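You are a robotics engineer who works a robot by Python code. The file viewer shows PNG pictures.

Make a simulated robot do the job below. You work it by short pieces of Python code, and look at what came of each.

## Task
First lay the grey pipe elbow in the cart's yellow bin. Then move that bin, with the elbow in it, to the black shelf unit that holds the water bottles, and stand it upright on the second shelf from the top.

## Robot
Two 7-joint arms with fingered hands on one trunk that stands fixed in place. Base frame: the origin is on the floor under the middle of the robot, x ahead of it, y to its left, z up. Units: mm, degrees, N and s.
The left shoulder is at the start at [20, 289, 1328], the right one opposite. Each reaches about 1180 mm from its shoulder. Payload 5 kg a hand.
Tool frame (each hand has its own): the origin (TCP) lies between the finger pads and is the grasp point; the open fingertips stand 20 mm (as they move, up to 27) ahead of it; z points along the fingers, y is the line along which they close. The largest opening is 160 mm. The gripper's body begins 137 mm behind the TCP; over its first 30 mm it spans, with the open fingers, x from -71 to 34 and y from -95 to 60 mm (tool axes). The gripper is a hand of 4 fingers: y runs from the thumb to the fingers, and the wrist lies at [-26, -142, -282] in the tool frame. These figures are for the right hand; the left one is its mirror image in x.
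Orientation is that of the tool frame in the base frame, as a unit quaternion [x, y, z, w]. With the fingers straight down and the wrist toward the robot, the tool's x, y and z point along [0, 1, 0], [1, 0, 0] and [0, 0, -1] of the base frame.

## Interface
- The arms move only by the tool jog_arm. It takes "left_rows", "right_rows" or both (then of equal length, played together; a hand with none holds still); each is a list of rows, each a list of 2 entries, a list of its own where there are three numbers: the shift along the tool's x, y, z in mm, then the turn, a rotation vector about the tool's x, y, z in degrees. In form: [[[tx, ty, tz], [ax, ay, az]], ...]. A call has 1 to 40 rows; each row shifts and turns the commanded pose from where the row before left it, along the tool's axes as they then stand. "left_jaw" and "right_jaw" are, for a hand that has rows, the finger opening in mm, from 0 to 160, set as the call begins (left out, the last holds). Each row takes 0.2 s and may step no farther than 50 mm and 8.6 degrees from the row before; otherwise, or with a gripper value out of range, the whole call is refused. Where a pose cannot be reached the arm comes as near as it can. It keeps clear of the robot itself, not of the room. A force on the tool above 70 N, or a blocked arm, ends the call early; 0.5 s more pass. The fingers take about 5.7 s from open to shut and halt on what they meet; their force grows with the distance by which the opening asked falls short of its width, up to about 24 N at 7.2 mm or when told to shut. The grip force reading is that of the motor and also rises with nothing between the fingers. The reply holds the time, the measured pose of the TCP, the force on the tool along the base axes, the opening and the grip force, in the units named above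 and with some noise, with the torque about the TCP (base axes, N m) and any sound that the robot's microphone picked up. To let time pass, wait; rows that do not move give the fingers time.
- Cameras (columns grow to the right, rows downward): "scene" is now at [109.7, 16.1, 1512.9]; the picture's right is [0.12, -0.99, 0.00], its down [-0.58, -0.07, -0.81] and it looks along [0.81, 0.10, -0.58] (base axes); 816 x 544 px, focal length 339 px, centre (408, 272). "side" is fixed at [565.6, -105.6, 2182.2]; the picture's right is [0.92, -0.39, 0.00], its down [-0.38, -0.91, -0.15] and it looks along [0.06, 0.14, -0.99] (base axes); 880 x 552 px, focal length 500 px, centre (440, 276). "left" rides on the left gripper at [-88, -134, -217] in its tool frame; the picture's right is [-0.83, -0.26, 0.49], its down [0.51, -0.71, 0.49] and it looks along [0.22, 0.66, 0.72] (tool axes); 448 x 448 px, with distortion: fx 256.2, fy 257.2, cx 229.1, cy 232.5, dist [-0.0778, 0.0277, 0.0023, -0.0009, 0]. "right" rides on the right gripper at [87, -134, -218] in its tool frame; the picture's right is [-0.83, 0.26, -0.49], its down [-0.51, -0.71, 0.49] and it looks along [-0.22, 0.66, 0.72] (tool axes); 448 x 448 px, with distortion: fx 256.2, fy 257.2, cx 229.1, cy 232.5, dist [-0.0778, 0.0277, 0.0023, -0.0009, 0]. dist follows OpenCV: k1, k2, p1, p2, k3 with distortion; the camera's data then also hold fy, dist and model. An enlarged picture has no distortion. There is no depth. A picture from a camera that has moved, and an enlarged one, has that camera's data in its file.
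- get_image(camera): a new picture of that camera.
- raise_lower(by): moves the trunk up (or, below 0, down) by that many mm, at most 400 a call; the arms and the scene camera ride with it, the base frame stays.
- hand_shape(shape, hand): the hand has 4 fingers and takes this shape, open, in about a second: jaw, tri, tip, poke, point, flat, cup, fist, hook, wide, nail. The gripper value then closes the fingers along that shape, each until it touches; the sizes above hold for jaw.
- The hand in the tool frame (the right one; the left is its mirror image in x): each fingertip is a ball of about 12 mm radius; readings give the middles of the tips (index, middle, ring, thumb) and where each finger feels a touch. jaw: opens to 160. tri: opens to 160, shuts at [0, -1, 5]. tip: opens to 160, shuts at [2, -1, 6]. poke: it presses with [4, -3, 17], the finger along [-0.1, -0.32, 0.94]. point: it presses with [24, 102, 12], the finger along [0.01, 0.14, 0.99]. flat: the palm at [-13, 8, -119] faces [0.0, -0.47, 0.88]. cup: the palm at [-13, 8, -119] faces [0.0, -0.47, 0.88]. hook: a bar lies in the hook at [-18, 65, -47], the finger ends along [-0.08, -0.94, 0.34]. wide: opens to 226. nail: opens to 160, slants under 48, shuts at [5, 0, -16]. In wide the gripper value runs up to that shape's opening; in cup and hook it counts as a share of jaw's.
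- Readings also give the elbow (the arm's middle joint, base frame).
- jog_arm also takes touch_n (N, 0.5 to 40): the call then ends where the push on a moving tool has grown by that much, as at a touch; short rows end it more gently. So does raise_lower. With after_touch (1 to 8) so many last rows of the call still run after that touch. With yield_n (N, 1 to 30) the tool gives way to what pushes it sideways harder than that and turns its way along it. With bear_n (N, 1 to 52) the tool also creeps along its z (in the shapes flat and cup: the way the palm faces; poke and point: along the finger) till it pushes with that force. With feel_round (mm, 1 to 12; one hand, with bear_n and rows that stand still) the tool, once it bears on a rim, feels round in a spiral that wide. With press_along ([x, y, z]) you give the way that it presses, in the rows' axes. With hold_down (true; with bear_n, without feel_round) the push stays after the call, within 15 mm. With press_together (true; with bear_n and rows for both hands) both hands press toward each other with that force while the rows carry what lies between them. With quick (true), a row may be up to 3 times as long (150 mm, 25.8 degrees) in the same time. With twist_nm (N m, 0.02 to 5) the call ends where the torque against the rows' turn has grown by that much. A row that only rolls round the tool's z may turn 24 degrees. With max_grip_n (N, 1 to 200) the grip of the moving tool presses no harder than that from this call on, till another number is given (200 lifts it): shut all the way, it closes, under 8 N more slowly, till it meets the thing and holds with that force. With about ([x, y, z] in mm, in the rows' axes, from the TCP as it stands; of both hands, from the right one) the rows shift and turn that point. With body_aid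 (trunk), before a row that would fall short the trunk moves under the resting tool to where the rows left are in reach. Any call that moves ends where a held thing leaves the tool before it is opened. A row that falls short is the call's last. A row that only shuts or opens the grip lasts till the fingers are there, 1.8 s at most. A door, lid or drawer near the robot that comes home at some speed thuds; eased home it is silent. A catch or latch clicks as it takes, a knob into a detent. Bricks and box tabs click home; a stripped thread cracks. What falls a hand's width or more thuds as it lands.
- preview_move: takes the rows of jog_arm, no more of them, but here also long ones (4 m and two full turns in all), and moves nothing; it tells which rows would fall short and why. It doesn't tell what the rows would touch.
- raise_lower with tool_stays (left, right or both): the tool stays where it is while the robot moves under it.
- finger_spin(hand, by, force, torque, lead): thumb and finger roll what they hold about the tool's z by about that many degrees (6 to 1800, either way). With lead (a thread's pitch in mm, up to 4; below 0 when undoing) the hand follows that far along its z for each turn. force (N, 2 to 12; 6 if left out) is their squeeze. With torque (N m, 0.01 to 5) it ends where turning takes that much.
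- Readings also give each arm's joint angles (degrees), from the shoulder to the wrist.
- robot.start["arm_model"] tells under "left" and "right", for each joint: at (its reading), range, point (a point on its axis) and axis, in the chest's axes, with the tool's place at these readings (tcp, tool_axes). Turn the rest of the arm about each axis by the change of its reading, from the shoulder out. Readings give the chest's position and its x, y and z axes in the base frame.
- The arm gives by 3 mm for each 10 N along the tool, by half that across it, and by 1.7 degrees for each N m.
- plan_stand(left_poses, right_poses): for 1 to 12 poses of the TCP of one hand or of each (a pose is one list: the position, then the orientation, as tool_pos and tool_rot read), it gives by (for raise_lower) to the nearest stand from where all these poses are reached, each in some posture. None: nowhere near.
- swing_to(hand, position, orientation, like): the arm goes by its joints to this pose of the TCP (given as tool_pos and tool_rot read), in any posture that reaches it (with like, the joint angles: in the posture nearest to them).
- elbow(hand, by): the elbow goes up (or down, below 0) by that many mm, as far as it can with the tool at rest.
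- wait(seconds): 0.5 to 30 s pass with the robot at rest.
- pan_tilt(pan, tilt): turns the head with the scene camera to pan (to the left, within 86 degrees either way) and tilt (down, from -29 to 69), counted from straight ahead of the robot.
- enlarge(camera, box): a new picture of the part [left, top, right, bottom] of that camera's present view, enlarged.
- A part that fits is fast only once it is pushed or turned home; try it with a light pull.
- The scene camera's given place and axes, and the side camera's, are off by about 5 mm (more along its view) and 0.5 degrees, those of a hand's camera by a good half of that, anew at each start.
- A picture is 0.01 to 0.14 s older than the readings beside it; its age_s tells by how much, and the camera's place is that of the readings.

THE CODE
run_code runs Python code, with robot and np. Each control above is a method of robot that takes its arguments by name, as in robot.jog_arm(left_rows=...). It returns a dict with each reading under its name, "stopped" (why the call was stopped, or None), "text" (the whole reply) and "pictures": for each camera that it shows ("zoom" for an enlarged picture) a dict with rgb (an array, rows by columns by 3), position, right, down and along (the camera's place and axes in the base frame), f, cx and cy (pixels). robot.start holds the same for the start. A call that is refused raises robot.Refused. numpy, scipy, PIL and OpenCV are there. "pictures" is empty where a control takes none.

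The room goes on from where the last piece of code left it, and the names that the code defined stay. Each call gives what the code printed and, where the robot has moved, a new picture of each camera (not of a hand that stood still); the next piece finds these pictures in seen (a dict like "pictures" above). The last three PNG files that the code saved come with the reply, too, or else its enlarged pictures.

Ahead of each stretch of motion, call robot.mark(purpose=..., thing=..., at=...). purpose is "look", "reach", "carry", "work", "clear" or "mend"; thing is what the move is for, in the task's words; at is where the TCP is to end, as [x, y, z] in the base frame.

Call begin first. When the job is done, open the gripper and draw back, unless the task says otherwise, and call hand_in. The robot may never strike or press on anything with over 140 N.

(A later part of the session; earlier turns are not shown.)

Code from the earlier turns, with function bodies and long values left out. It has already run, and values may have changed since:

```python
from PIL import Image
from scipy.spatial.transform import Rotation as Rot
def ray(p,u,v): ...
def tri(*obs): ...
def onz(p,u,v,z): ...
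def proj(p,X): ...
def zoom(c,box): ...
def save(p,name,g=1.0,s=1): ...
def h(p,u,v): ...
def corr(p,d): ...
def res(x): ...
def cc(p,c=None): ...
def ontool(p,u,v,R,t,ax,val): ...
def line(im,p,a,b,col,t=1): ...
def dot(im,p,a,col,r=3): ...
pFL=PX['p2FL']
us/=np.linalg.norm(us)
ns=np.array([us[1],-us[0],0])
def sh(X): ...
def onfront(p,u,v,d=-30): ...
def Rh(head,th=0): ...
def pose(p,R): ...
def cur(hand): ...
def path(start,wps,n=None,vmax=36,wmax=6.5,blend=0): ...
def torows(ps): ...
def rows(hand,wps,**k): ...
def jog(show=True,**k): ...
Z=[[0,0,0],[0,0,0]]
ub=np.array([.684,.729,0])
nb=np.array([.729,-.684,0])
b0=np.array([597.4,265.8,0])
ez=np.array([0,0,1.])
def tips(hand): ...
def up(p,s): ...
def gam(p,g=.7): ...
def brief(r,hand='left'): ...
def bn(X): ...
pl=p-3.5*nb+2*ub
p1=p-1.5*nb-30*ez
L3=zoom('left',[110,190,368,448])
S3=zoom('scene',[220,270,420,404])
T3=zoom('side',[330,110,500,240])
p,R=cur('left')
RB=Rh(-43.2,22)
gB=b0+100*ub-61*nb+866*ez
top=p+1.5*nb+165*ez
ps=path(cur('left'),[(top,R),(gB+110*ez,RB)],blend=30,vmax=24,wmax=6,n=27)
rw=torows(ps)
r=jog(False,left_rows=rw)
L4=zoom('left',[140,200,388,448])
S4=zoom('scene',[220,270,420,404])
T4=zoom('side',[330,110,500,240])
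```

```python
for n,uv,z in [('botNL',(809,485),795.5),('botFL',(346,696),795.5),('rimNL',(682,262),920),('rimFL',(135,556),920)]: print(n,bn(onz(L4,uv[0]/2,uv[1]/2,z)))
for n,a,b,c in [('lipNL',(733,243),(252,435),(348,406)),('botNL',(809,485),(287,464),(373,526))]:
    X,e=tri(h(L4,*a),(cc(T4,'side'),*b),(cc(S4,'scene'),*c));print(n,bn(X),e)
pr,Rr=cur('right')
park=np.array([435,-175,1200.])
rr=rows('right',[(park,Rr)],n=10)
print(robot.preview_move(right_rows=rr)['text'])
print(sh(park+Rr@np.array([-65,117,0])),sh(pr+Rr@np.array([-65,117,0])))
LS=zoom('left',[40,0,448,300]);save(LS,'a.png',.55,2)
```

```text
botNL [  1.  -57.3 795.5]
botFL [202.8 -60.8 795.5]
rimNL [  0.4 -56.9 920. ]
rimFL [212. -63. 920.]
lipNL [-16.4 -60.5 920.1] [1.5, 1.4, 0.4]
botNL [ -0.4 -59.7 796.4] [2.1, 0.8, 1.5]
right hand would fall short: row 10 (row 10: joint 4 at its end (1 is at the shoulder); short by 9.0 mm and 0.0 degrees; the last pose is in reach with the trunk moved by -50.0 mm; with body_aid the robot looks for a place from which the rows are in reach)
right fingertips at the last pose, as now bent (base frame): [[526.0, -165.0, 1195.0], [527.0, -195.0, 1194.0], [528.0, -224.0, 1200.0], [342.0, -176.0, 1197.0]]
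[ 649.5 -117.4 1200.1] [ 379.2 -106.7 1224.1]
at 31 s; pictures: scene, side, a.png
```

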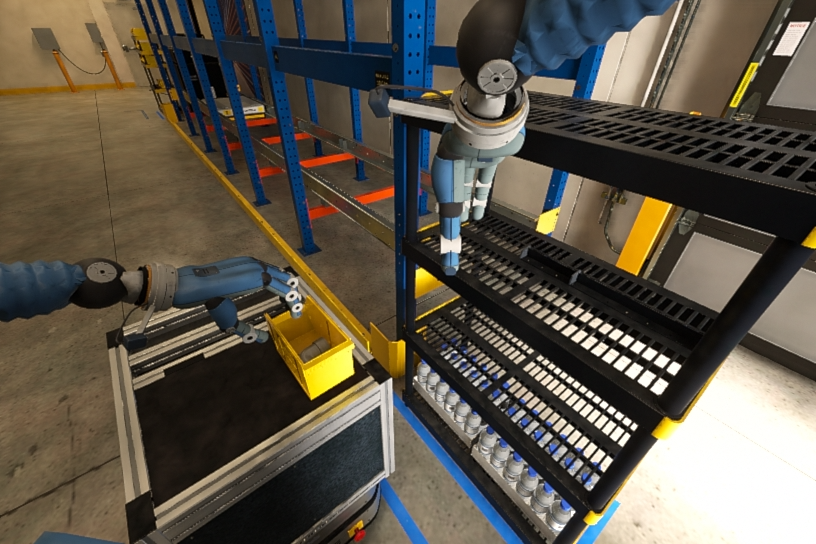

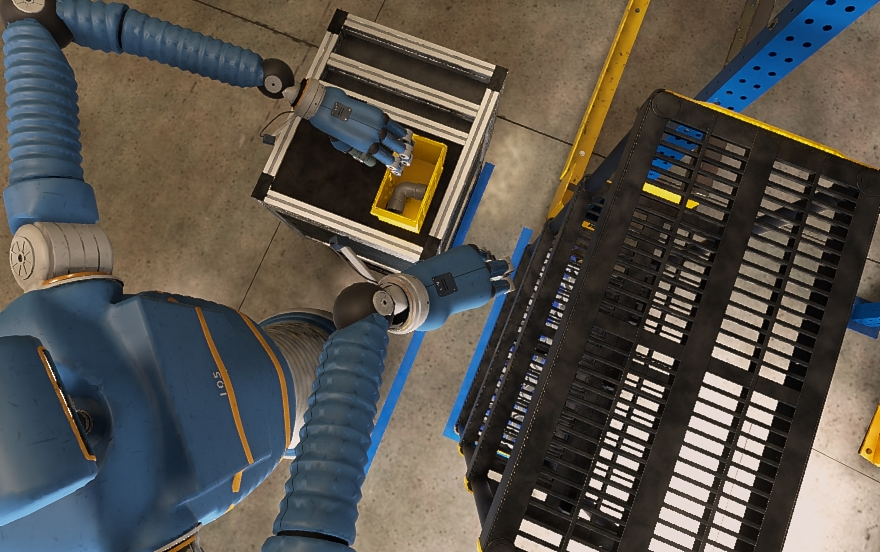

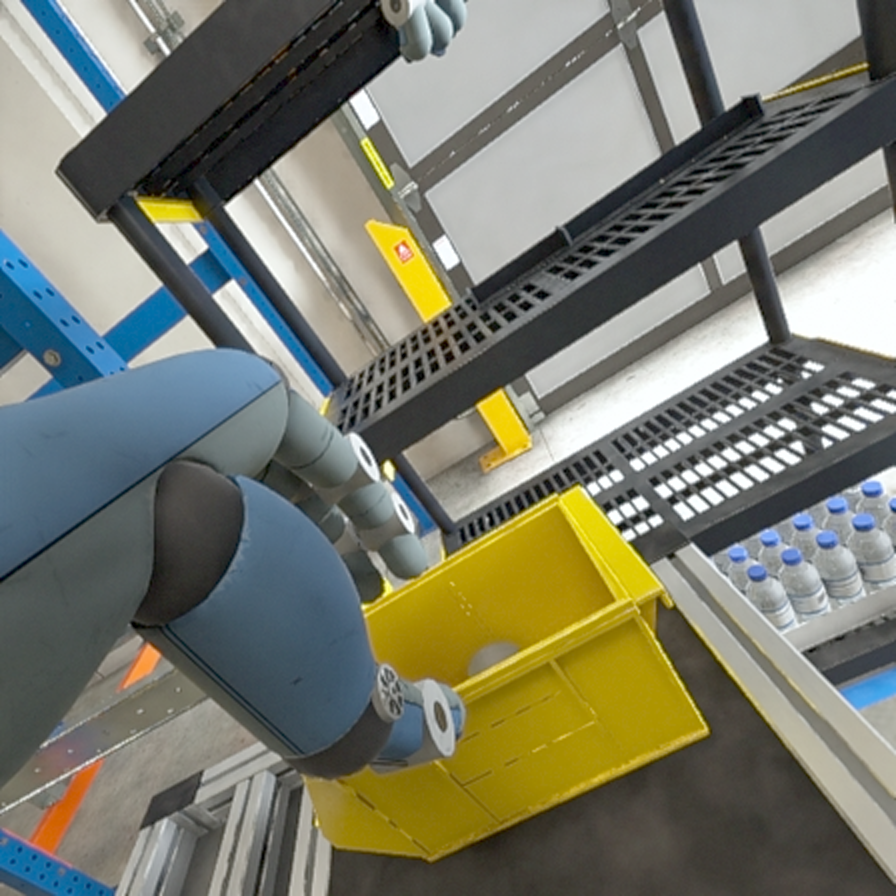

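```python
park=np.array([455,-160,1223.])
rr=rows('right',[(park,Rr)],n=10)
t=robot.preview_move(right_rows=rr)['text'];print(t)
assert t.startswith('every')
robot.mark(purpose='clear',thing='yellow bin (right hand out of its way to the shelf)',at=park.tolist())
r=jog(False,right_rows=rr);brief(r,'right')
RB=Rh(-42.6,22)
gB=b0+98*ub-57.5*nb+868*ez
robot.mark(purpose='reach',thing='yellow bin',at=gB.tolist())
r=jog(False,left_rows=rows('left',[(gB,RB)],n=9),left_jaw=36);brief(r);print(bn(cur('left')[0]),np.array([bn(t) for t in tips('left')]))
if r['stopped'] is None and not any(r.get('left_touch') or []):
    r=jog(False,left_rows=[Z]*5,left_jaw=0);brief(r)
L4=zoom('left',[140,200,388,448]);S4=zoom('scene',[200,270,400,404]);T4=zoom('side',[330,110,500,240])
save(L4,'a.png',.8,2);save(S4,'b.png',.8);save(T4,'c.png',.8)
```

```text
every row is in reach
right fingertips at the last pose, as now bent (base frame): [[545.0, -150.0, 1217.0], [546.0, -180.0, 1216.0], [547.0, -209.0, 1222.0], [361.0, -161.0, 1219.0]]
{'stopped': None, 't': 34.0, 'right_tool_pos': [455.8, -161.2, 1224.6], 'right_tool_rot': [0.707, 0.707, -0.002, 0.001], 'right_wrist_force': [-0.5, 0.3, 0.9], 'right_ft_torque': [0.03, 0.01, 0.01], 'right_finger_gap': 159.7, 'right_gripper_force': 0.1, 'right_shape': 'jaw', 'right_fingertips': [[10.9, 90.0, 5.7], [-18.4, 92.2, 5.6], [-47.9, 92.5, 0.2], [0.3, -92.9, 2.6]], 'right_joint angles': [154.6, 41.8, 55.5, 141.4, 91.1, 64.9, -86.8], 'right_elbow': [190.8, -566.4, 1637.7], "right joints allow a turn about the tool's z of": [300.0, -60.0], 'trunk travel left (down, up)': [-330.0, 360.0]}
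{'stopped': None, 't': 36.4, 'left_tool_pos': [622.8, 377.6, 868.7], 'left_tool_rot': [0.899, 0.393, 0.075, 0.176], 'left_wrist_force': [0.5, -0.1, -0.1], 'left_ft_torque': [0.03, 0.03, 0.0], 'left_finger_gap': 36.3, 'left_gripper_force': 0.1, 'left_shape': 'jaw', 'left_fingertips': [[-11.0, 30.6, 6.7], [19.4, 30.4, 6.6], [47.7, 31.0, 0.1], [-0.3, -31.7, 5.0]], 'left_joint angles': [79.8, 77.5, 67.9, 106.4, -21.3, -8.6, -86.4], 'left_elbow': [143.0, 719.6, 1294.0], "left joints allow a turn about the tool's z of": [170.0, -360.0], 'trunk travel left (down, up)': [-330.0, 360.0]}
[ 98.9 -58.  868.7] [[ 88.1 -27.  874. ]
 [118.5 -27.4 873.9]
 [146.8 -29.5 880.1]
 [ 98.3 -85.4 852.2]]
{'stopped': None, 't': 39.0, 'left_tool_pos': [620.7, 378.4, 867.6], 'left_tool_rot': [0.9, 0.394, 0.075, 0.173], 'left_wrist_force': [-0.4, 0.0, -0.7], 'left_mean force': [-0.09, -0.1, 0.2], 'left_ft_torque': [0.13, 0.15, -0.06], 'left_finger_gap': 0.0, 'left_gripper_force': 24.2, 'left_shape': 'jaw', 'left_fingertips': [[-10.3, 8.0, 5.8], [18.9, 9.0, 5.8], [47.6, 10.9, 0.6], [0.2, -14.2, 4.2]], 'left_touch': [[-10.7, -0.4, 2.5], [19.1, -0.4, 1.5], [48.3, 1.8, -3.8], [0.2, -6.2, 7.6]], 'left_joint angles': [80.7, 77.4, 66.9, 106.4, -21.9, -8.6, -85.7], 'left_elbow': [145.7, 719.1, 1296.4], "left joints allow a turn about the tool's z of": [170.0, -360.0], 'trunk travel left (down, up)': [-330.0, 360.0]}
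at 39 s; pictures: scene, right, left, side, a.png, b.png, c.png
```

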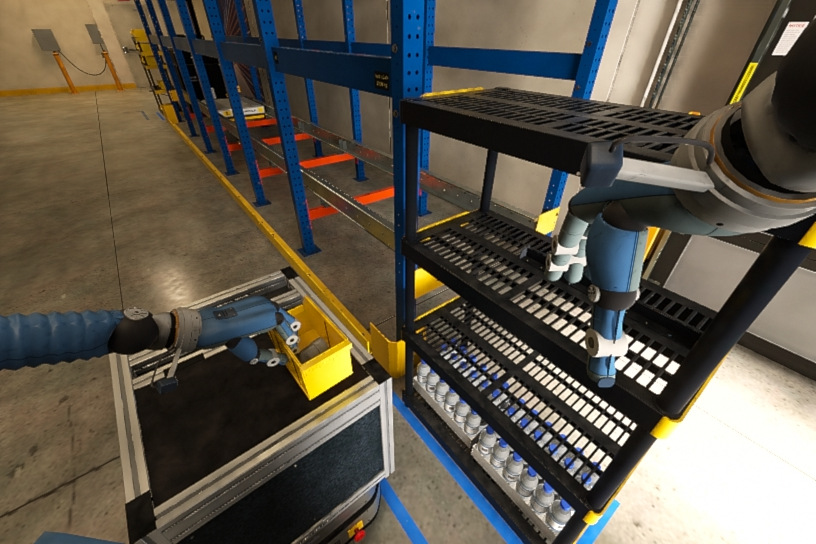

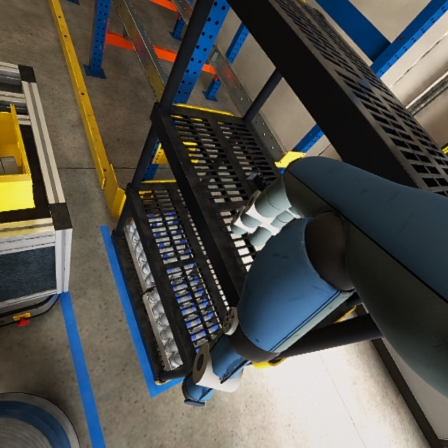

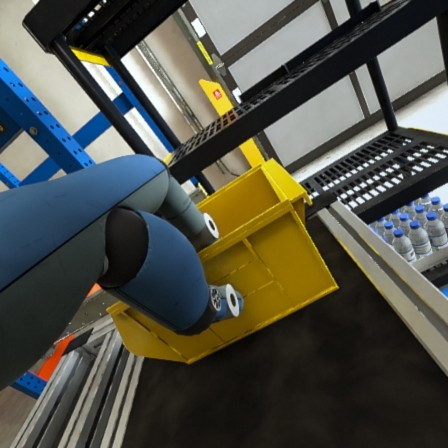

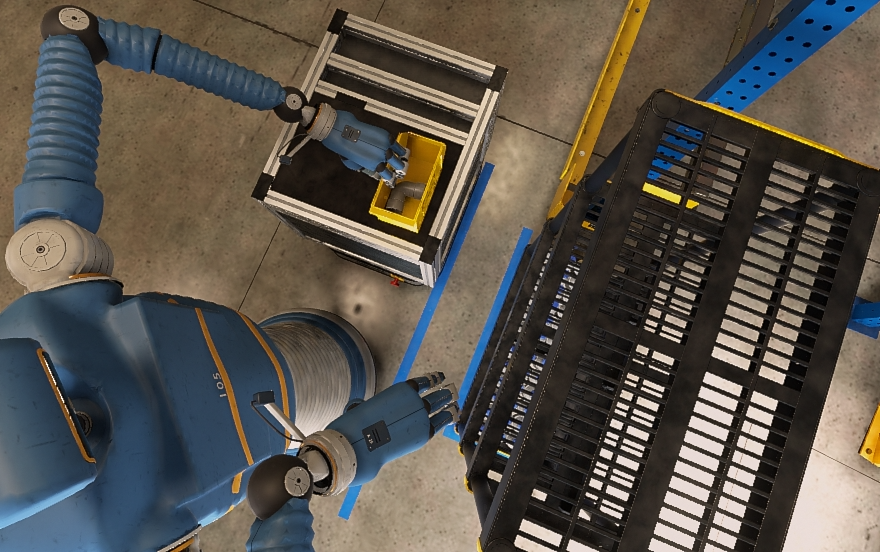

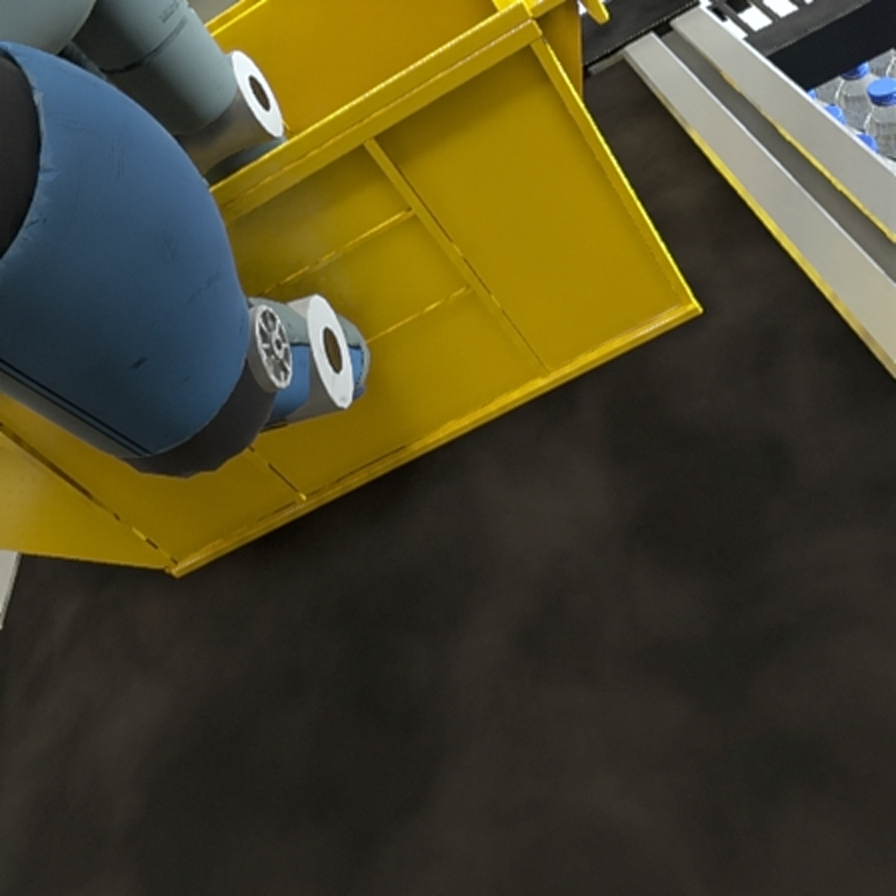

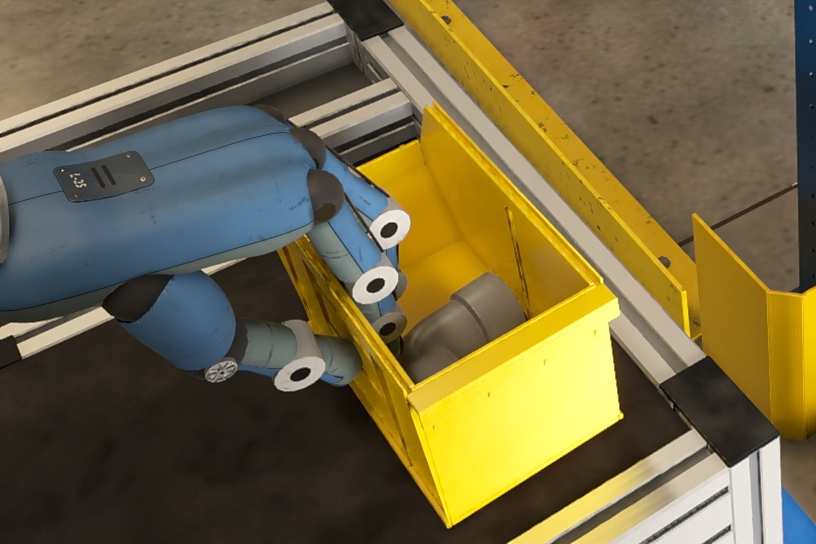

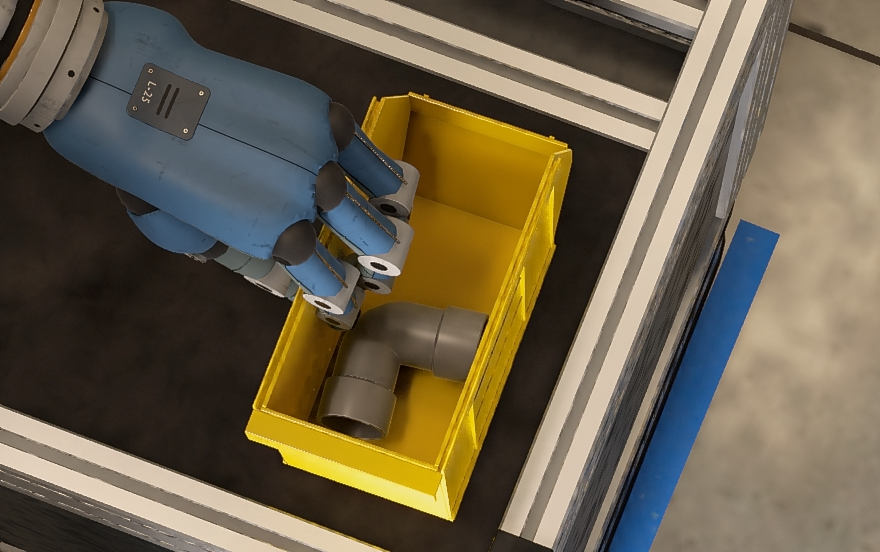

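```python
pg,Rg=cur('left')
Lg=zoom('left',[90,130,370,410])
pS=pFL-290*us+8*ns;pS[2]=947+pg[2]-795.5
robot.mark(purpose='carry',thing='yellow bin',at=pS.tolist())
r=jog(False,left_rows=rows('left',[(pg+60*ez,Rg)],n=7));brief(r)
L5=zoom('left',[90,130,370,410]);S5=zoom('scene',[200,250,400,384])
save(Lg,'a.png',.8,2);save(L5,'b.png',.8,2);save(S5,'c.png',.8)
```

```text
{'stopped': None, 't': 41.0, 'left_tool_pos': [624.2, 376.7, 928.6], 'left_tool_rot': [0.899, 0.395, 0.074, 0.173], 'left_wrist_force': [-0.3, -0.7, -3.1], 'left_ft_torque': [0.11, 0.14, -0.03], 'left_finger_gap': 0.0, 'left_gripper_force': 24.7, 'left_shape': 'jaw', 'left_fingertips': [[-10.3, 8.0, 5.8], [18.9, 9.0, 5.8], [47.6, 10.9, 0.6], [0.2, -14.2, 4.2]], 'left_touch': [[-10.2, 0.6, 2.3], [19.2, -0.1, 1.6], [48.0, 1.0, -4.0], [0.2, -5.6, 8.9]], 'left_joint angles': [104.2, 78.6, 48.0, 110.4, -34.1, -9.6, -68.6], 'left_elbow': [136.2, 722.3, 1333.2], "left joints allow a turn about the tool's z of": [170.0, -360.0], 'trunk travel left (down, up)': [-330.0, 360.0]}
at 41 s; pictures: scene, left, side, a.png, b.png, c.png
```

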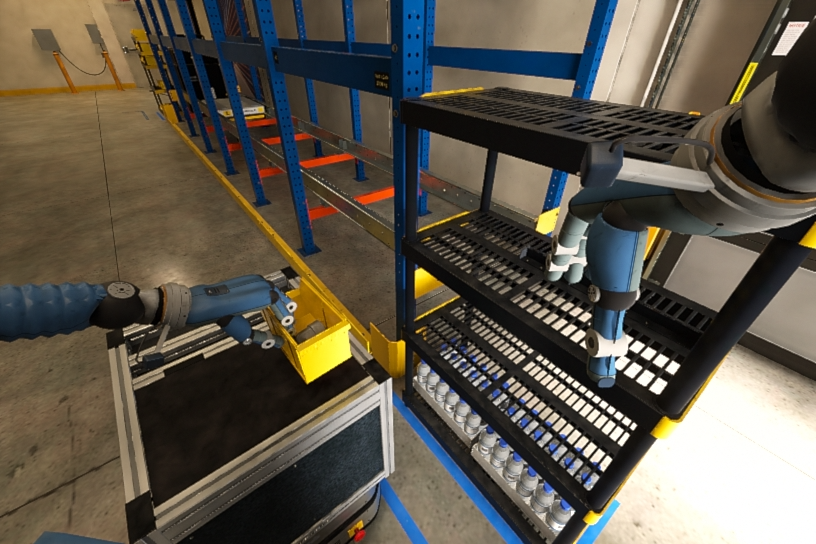

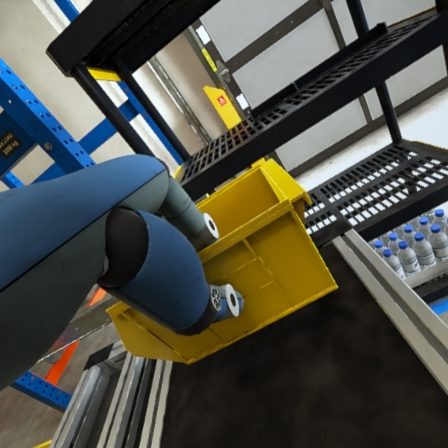

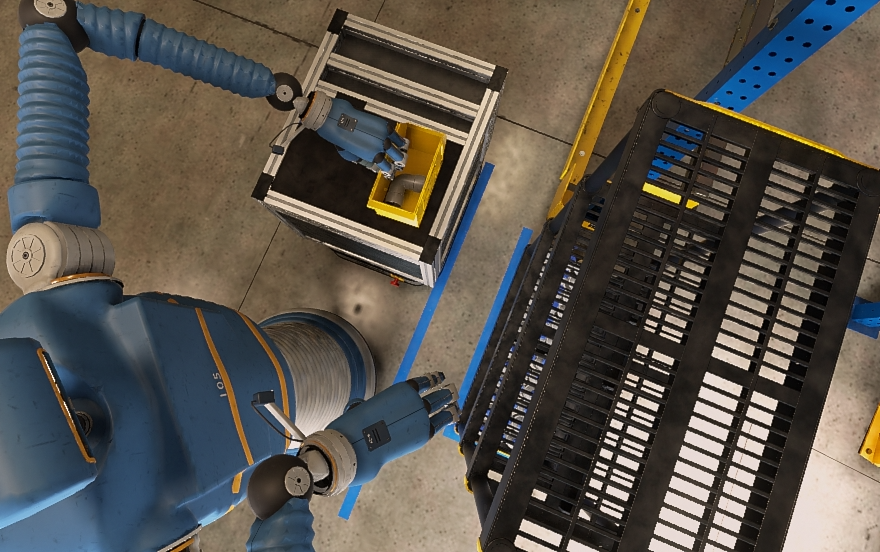

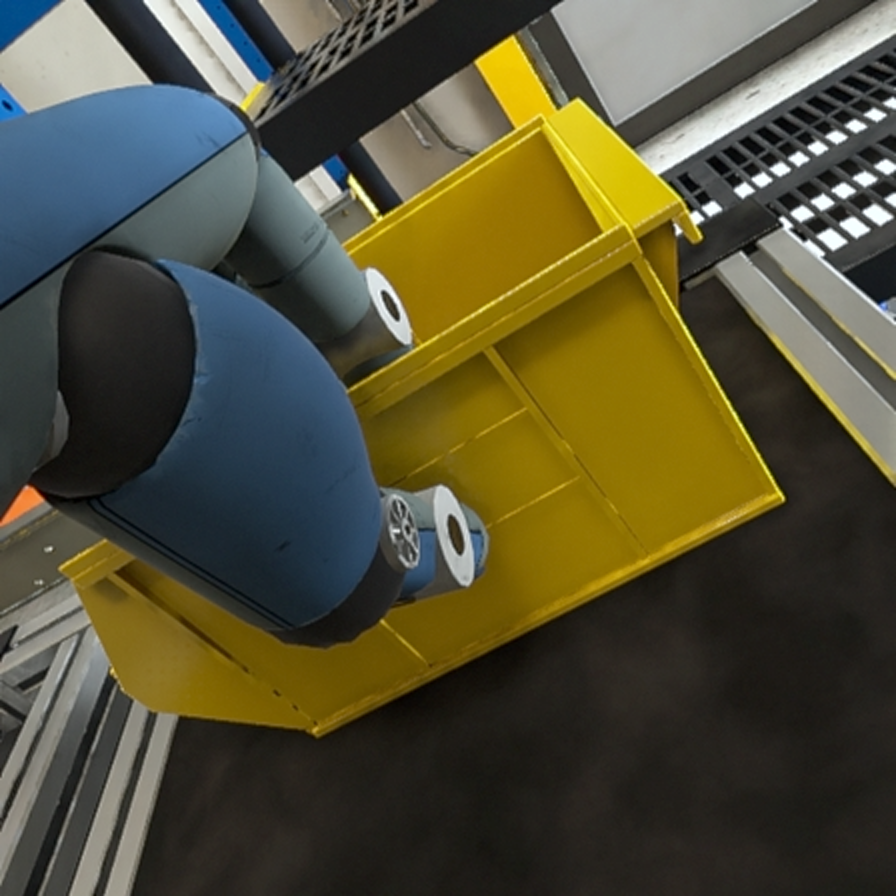

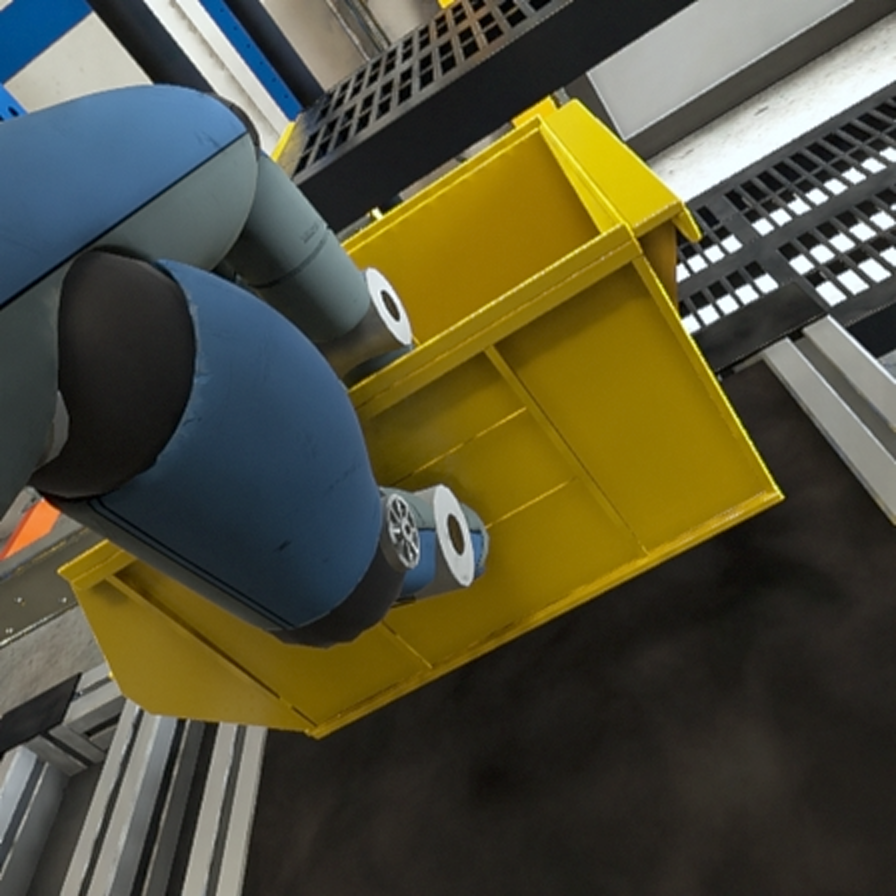

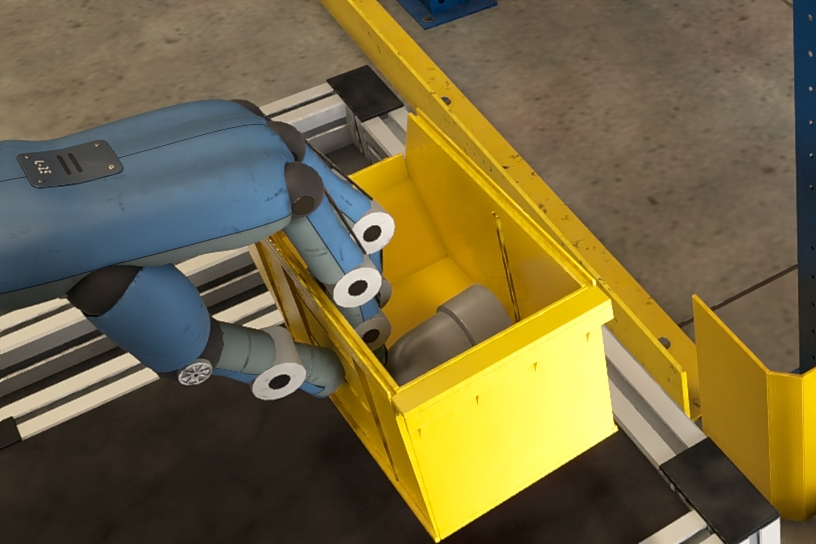

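```python
def SH(s,d,z): X=pFL-s*us+d*ns;X[2]=z;return X
def ov(p,name,g=.45):
    im=gam(p,g)
    for z in (947,1307):
        for s in range(0,780,60): line(im,p,SH(s,-32,z),SH(s+25,-32,z),(0,255,0))
    Q=[SH(s,d,947) for s,d in((123,12),(385,12),(385,135),(123,135))]
    for i in range(4):line(im,p,Q[i],Q[(i+1)%4],(255,0,0))
    Image.fromarray(im).save(name)
ov(up(zoom('left',[160,30,340,210]),2),'a.png')
ov(up(zoom('right',[120,70,320,270]),2),'b.png')
ov(cc(zoom('scene',[380,180,620,340]),'scene'),'c.png')
```

```text
at 41 s; pictures: a.png, b.png, c.png
```

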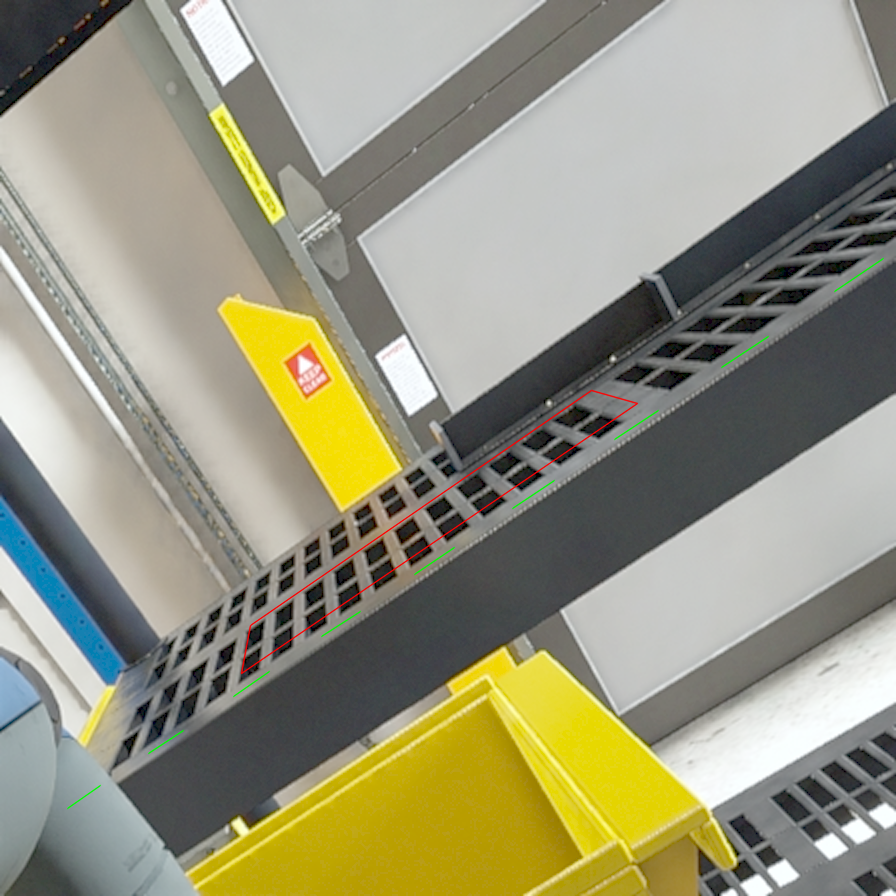

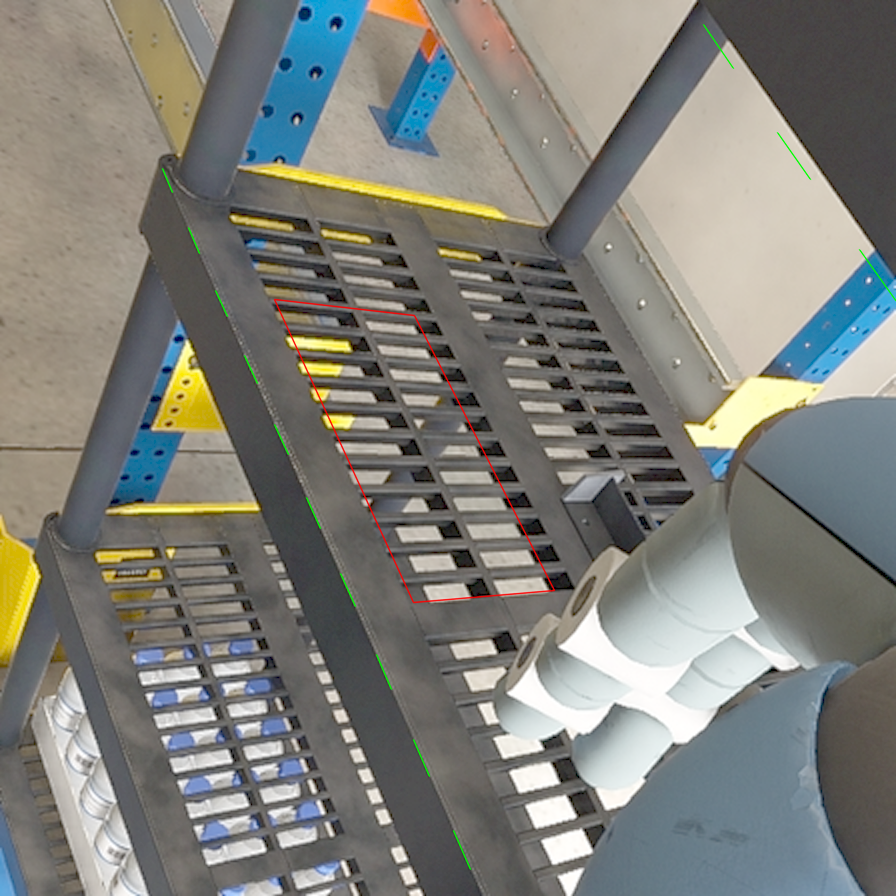

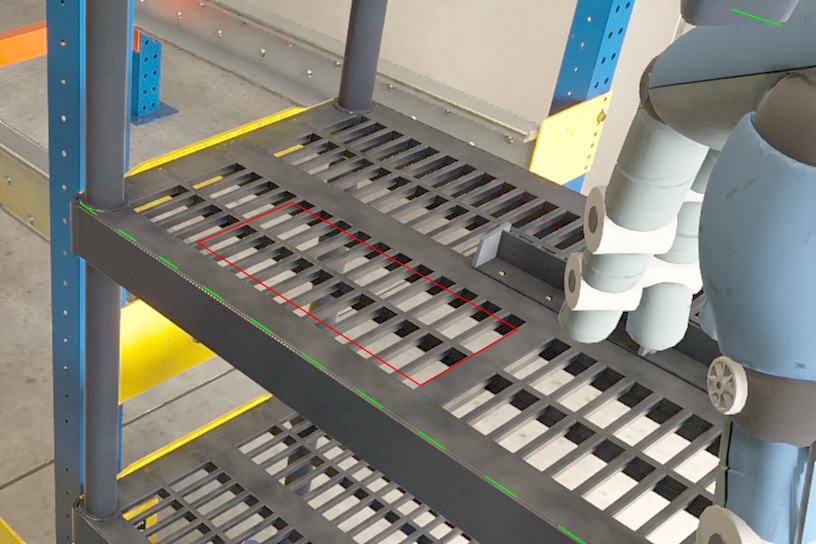

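```python
p,R=cur('left')
RS=Rot.from_euler('z',-2.8,degrees=True).as_matrix()@Rg
pS=SH(260,22,945+pg[2]-795.5)
print(sh(p),pS)
robot.mark(purpose='carry',thing='yellow bin',at=pS.tolist())
ps=path((p,R),[(SH(215,-290,pS[2]+42),RS),(SH(260,-120,pS[2]+38),RS),(pS+28*ez,RS)],blend=70,vmax=30,n=25)
print(np.array([sh(q[0]) for q in ps]))
rw=torows(ps)
t=robot.preview_move(left_rows=rw)['text'];print(t);assert t.startswith('every')
r=jog(False,left_rows=rw);brief(r);print(sh(cur('left')[0]))
L6=zoom('left',[90,130,370,410]);S6=zoom('scene',[360,170,600,330]);R6=zoom('right',[100,40,320,260])
save(L6,'a.png',.6,2);save(S6,'b.png',.6);save(R6,'c.png',.6,2)
```

```text
[ 164.1 -504.6  928.6] [ 926.8  -64.9 1017.1]
[[ 164.1 -504.6  928.6]
 [ 164.6 -502.4  930. ]
 [ 166.2 -495.7  934. ]
 [ 168.8 -484.5  940.8]
 [ 172.6 -468.8  950.4]
 [ 177.3 -448.7  962.6]
 [ 183.2 -424.   977.6]
 [ 189.  -399.4  992.6]
 [ 194.9 -374.8 1007.5]
 [ 200.7 -350.2 1022.5]
 [ 206.7 -325.2 1036. ]
 [ 213.1 -299.5 1046.3]
 [ 219.8 -272.9 1053.2]
 [ 226.8 -245.6 1056.9]
 [ 234.2 -217.4 1057.4]
 [ 241.7 -189.  1056.7]
 [ 248.5 -160.5 1055.9]
 [ 253.8 -131.8 1054.8]
 [ 257.4 -103.  1053.4]
 [ 259.5  -73.9 1051.8]
 [ 260.   -44.6 1049.8]
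 [ 260.   -20.7 1048.1]
 [ 260.    -2.  1046.8]
 [ 260.    11.3 1045.9]
 [ 260.    19.3 1045.3]
 [ 260.    22.  1045.1]]
every row is in reach
left fingertips at the last pose, as now bent (base frame): [[924.0, -79.0, 1043.0], [945.0, -59.0, 1043.0], [965.0, -39.0, 1050.0], [915.0, -56.0, 1036.0]]
{'stopped': None, 't': 47.3, 'left_tool_pos': [923.3, -64.6, 1045.7], 'left_tool_rot': [0.91, 0.371, 0.073, 0.173], 'left_wrist_force': [0.4, 0.1, -3.1], 'left_ft_torque': [0.12, 0.12, -0.01], 'left_finger_gap': 0.0, 'left_gripper_force': 24.0, 'left_shape': 'jaw', 'left_fingertips': [[-11.4, 8.5, 6.4], [18.9, 9.0, 5.8], [49.2, 10.4, 0.4], [0.2, -14.2, 4.2]], 'left_touch': [[-11.1, -0.3, 2.8], [18.3, 0.1, 2.5], [49.8, 2.2, -3.3], [-0.8, -5.4, 7.7]], 'left_joint angles': [104.9, 10.8, 49.0, 63.8, -19.5, -7.4, -40.8], 'left_elbow': [458.1, 346.7, 1422.3], "left joints allow a turn about the tool's z of": [40.0, -40.0], 'trunk travel left (down, up)': [-330.0, 360.0]}
[ 262.3   19.4 1045.7]
at 47 s; pictures: scene, left, side, a.png, b.png, c.png
```

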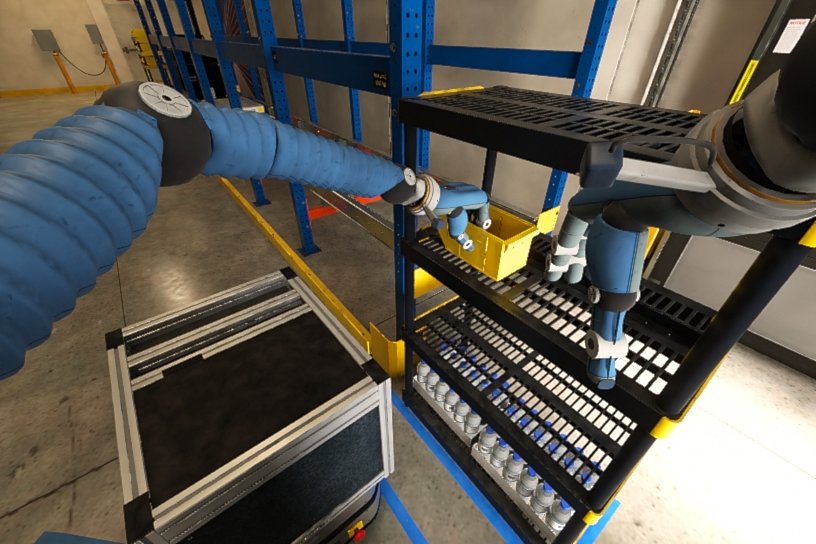

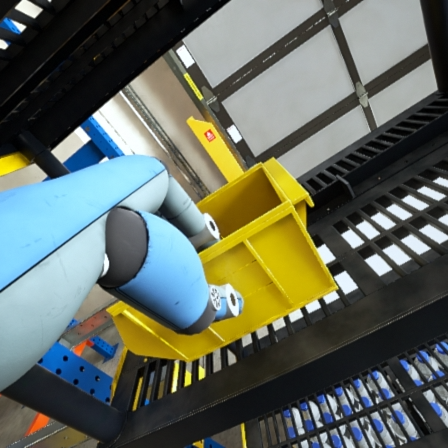

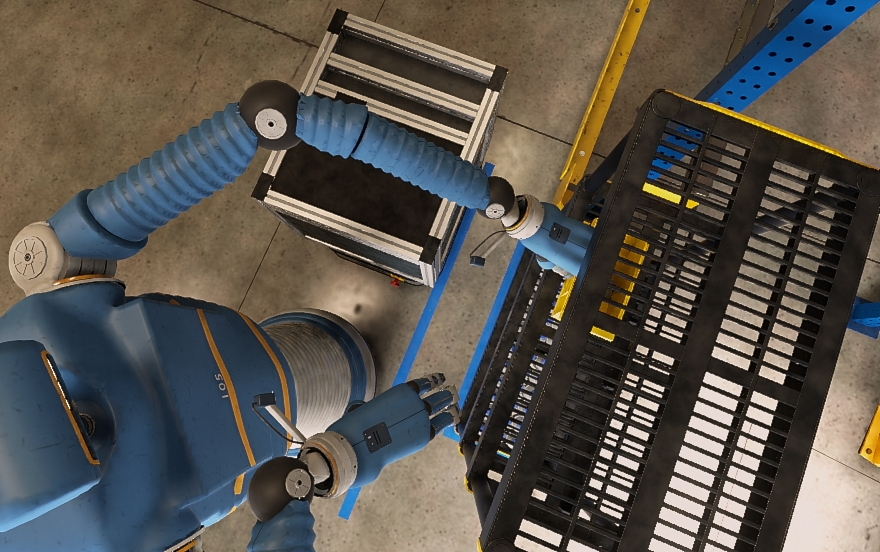

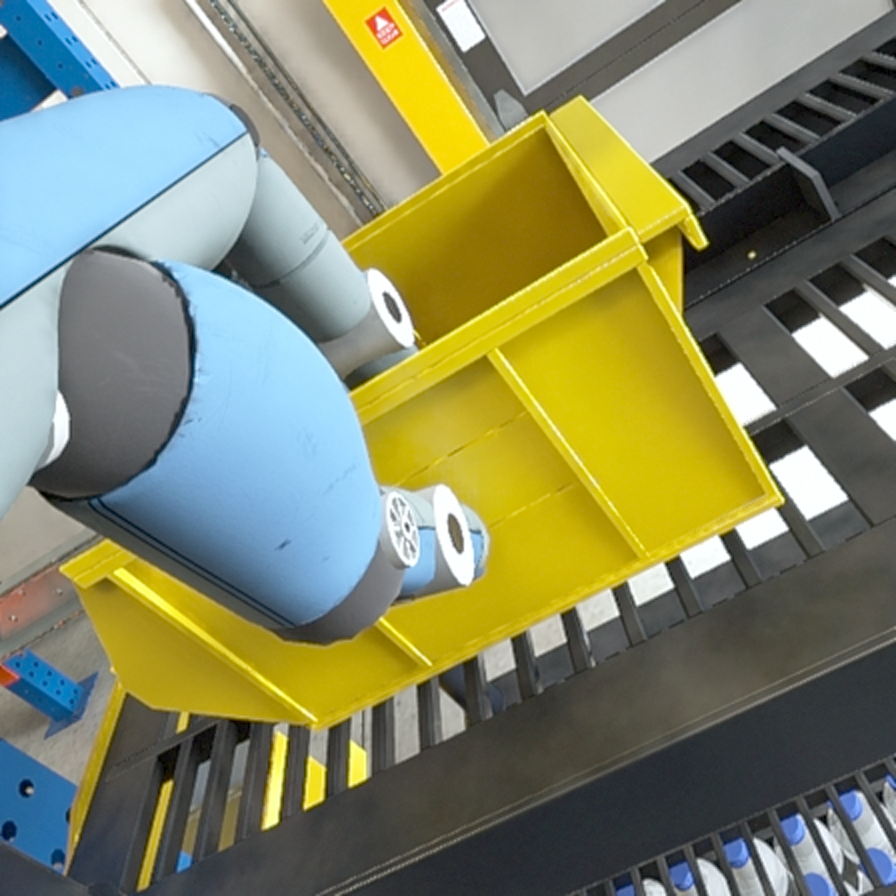

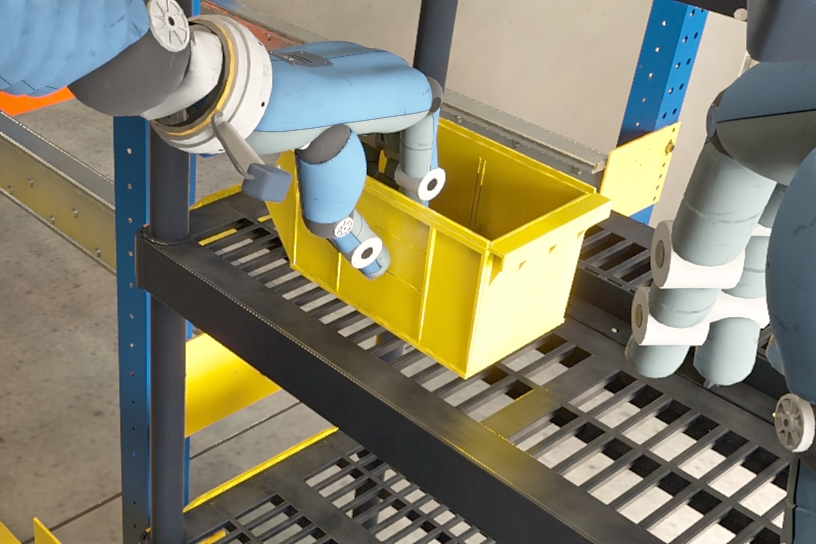

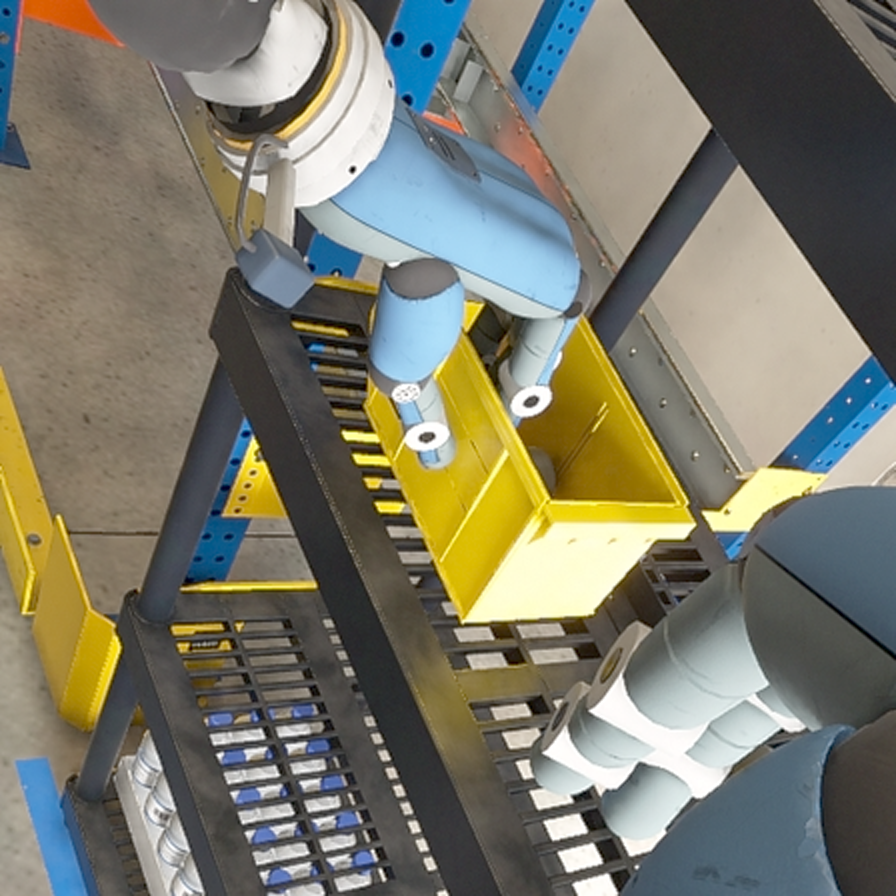

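```python
p,R=cur('left')
robot.mark(purpose='carry',thing='yellow bin',at=[float(p[0]),float(p[1]),1017.])
steps=[4,5,5,4,3]+[2]*11
rw=[[(R.T@(-s*ez)).tolist(),[0,0,0]] for s in steps]
r=jog(False,left_rows=rw,touch_n=3.5);brief(r);print(sh(cur('left')[0]))
L6=zoom('left',[90,130,370,410]);S6=zoom('scene',[360,170,600,330]);R6=zoom('right',[100,40,320,260])
save(L6,'a.png',.6,2);save(S6,'b.png',.6);save(R6,'c.png',.6,2)
```

```text
{'stopped': "stopped in row 11 (left hand): the force on the tool changed by as much as was asked; the commanded pose now lies on the row's line, as far along as the tool got", 't': 50.1, 'left_tool_pos': [925.4, -64.7, 1018.2], 'left_tool_rot': [0.909, 0.37, 0.071, 0.176], 'left_wrist_force': [-0.1, -1.0, 0.6], 'left_ft_torque': [0.04, 0.23, 0.02], 'left_finger_gap': 0.0, 'left_gripper_force': 24.1, 'left_shape': 'jaw', 'left_fingertips': [[-11.3, 7.7, 7.3], [18.9, 9.0, 5.8], [49.2, 10.4, 0.4], [0.2, -14.2, 4.2]], 'left_touch': [[-11.0, -0.9, 3.4], [19.2, -1.3, 3.5], [48.8, 0.1, -3.1], [-0.5, -4.5, 8.3]], 'left_joint angles': [101.8, 10.9, 50.4, 62.5, -20.2, -6.8, -42.4], 'left_elbow': [459.6, 351.5, 1396.9], "left joints allow a turn about the tool's z of": [40.0, -50.0], 'trunk travel left (down, up)': [-331.0, 359.0], 'stopped in row 11 (left hand)': "the force on the tool changed by as much as was asked; the commanded pose now lies on the row's line, as far along as the tool got"}
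[ 260.8   20.9 1018.2]
at 50 s; pictures: scene, left, side, a.png, b.png, c.png
```

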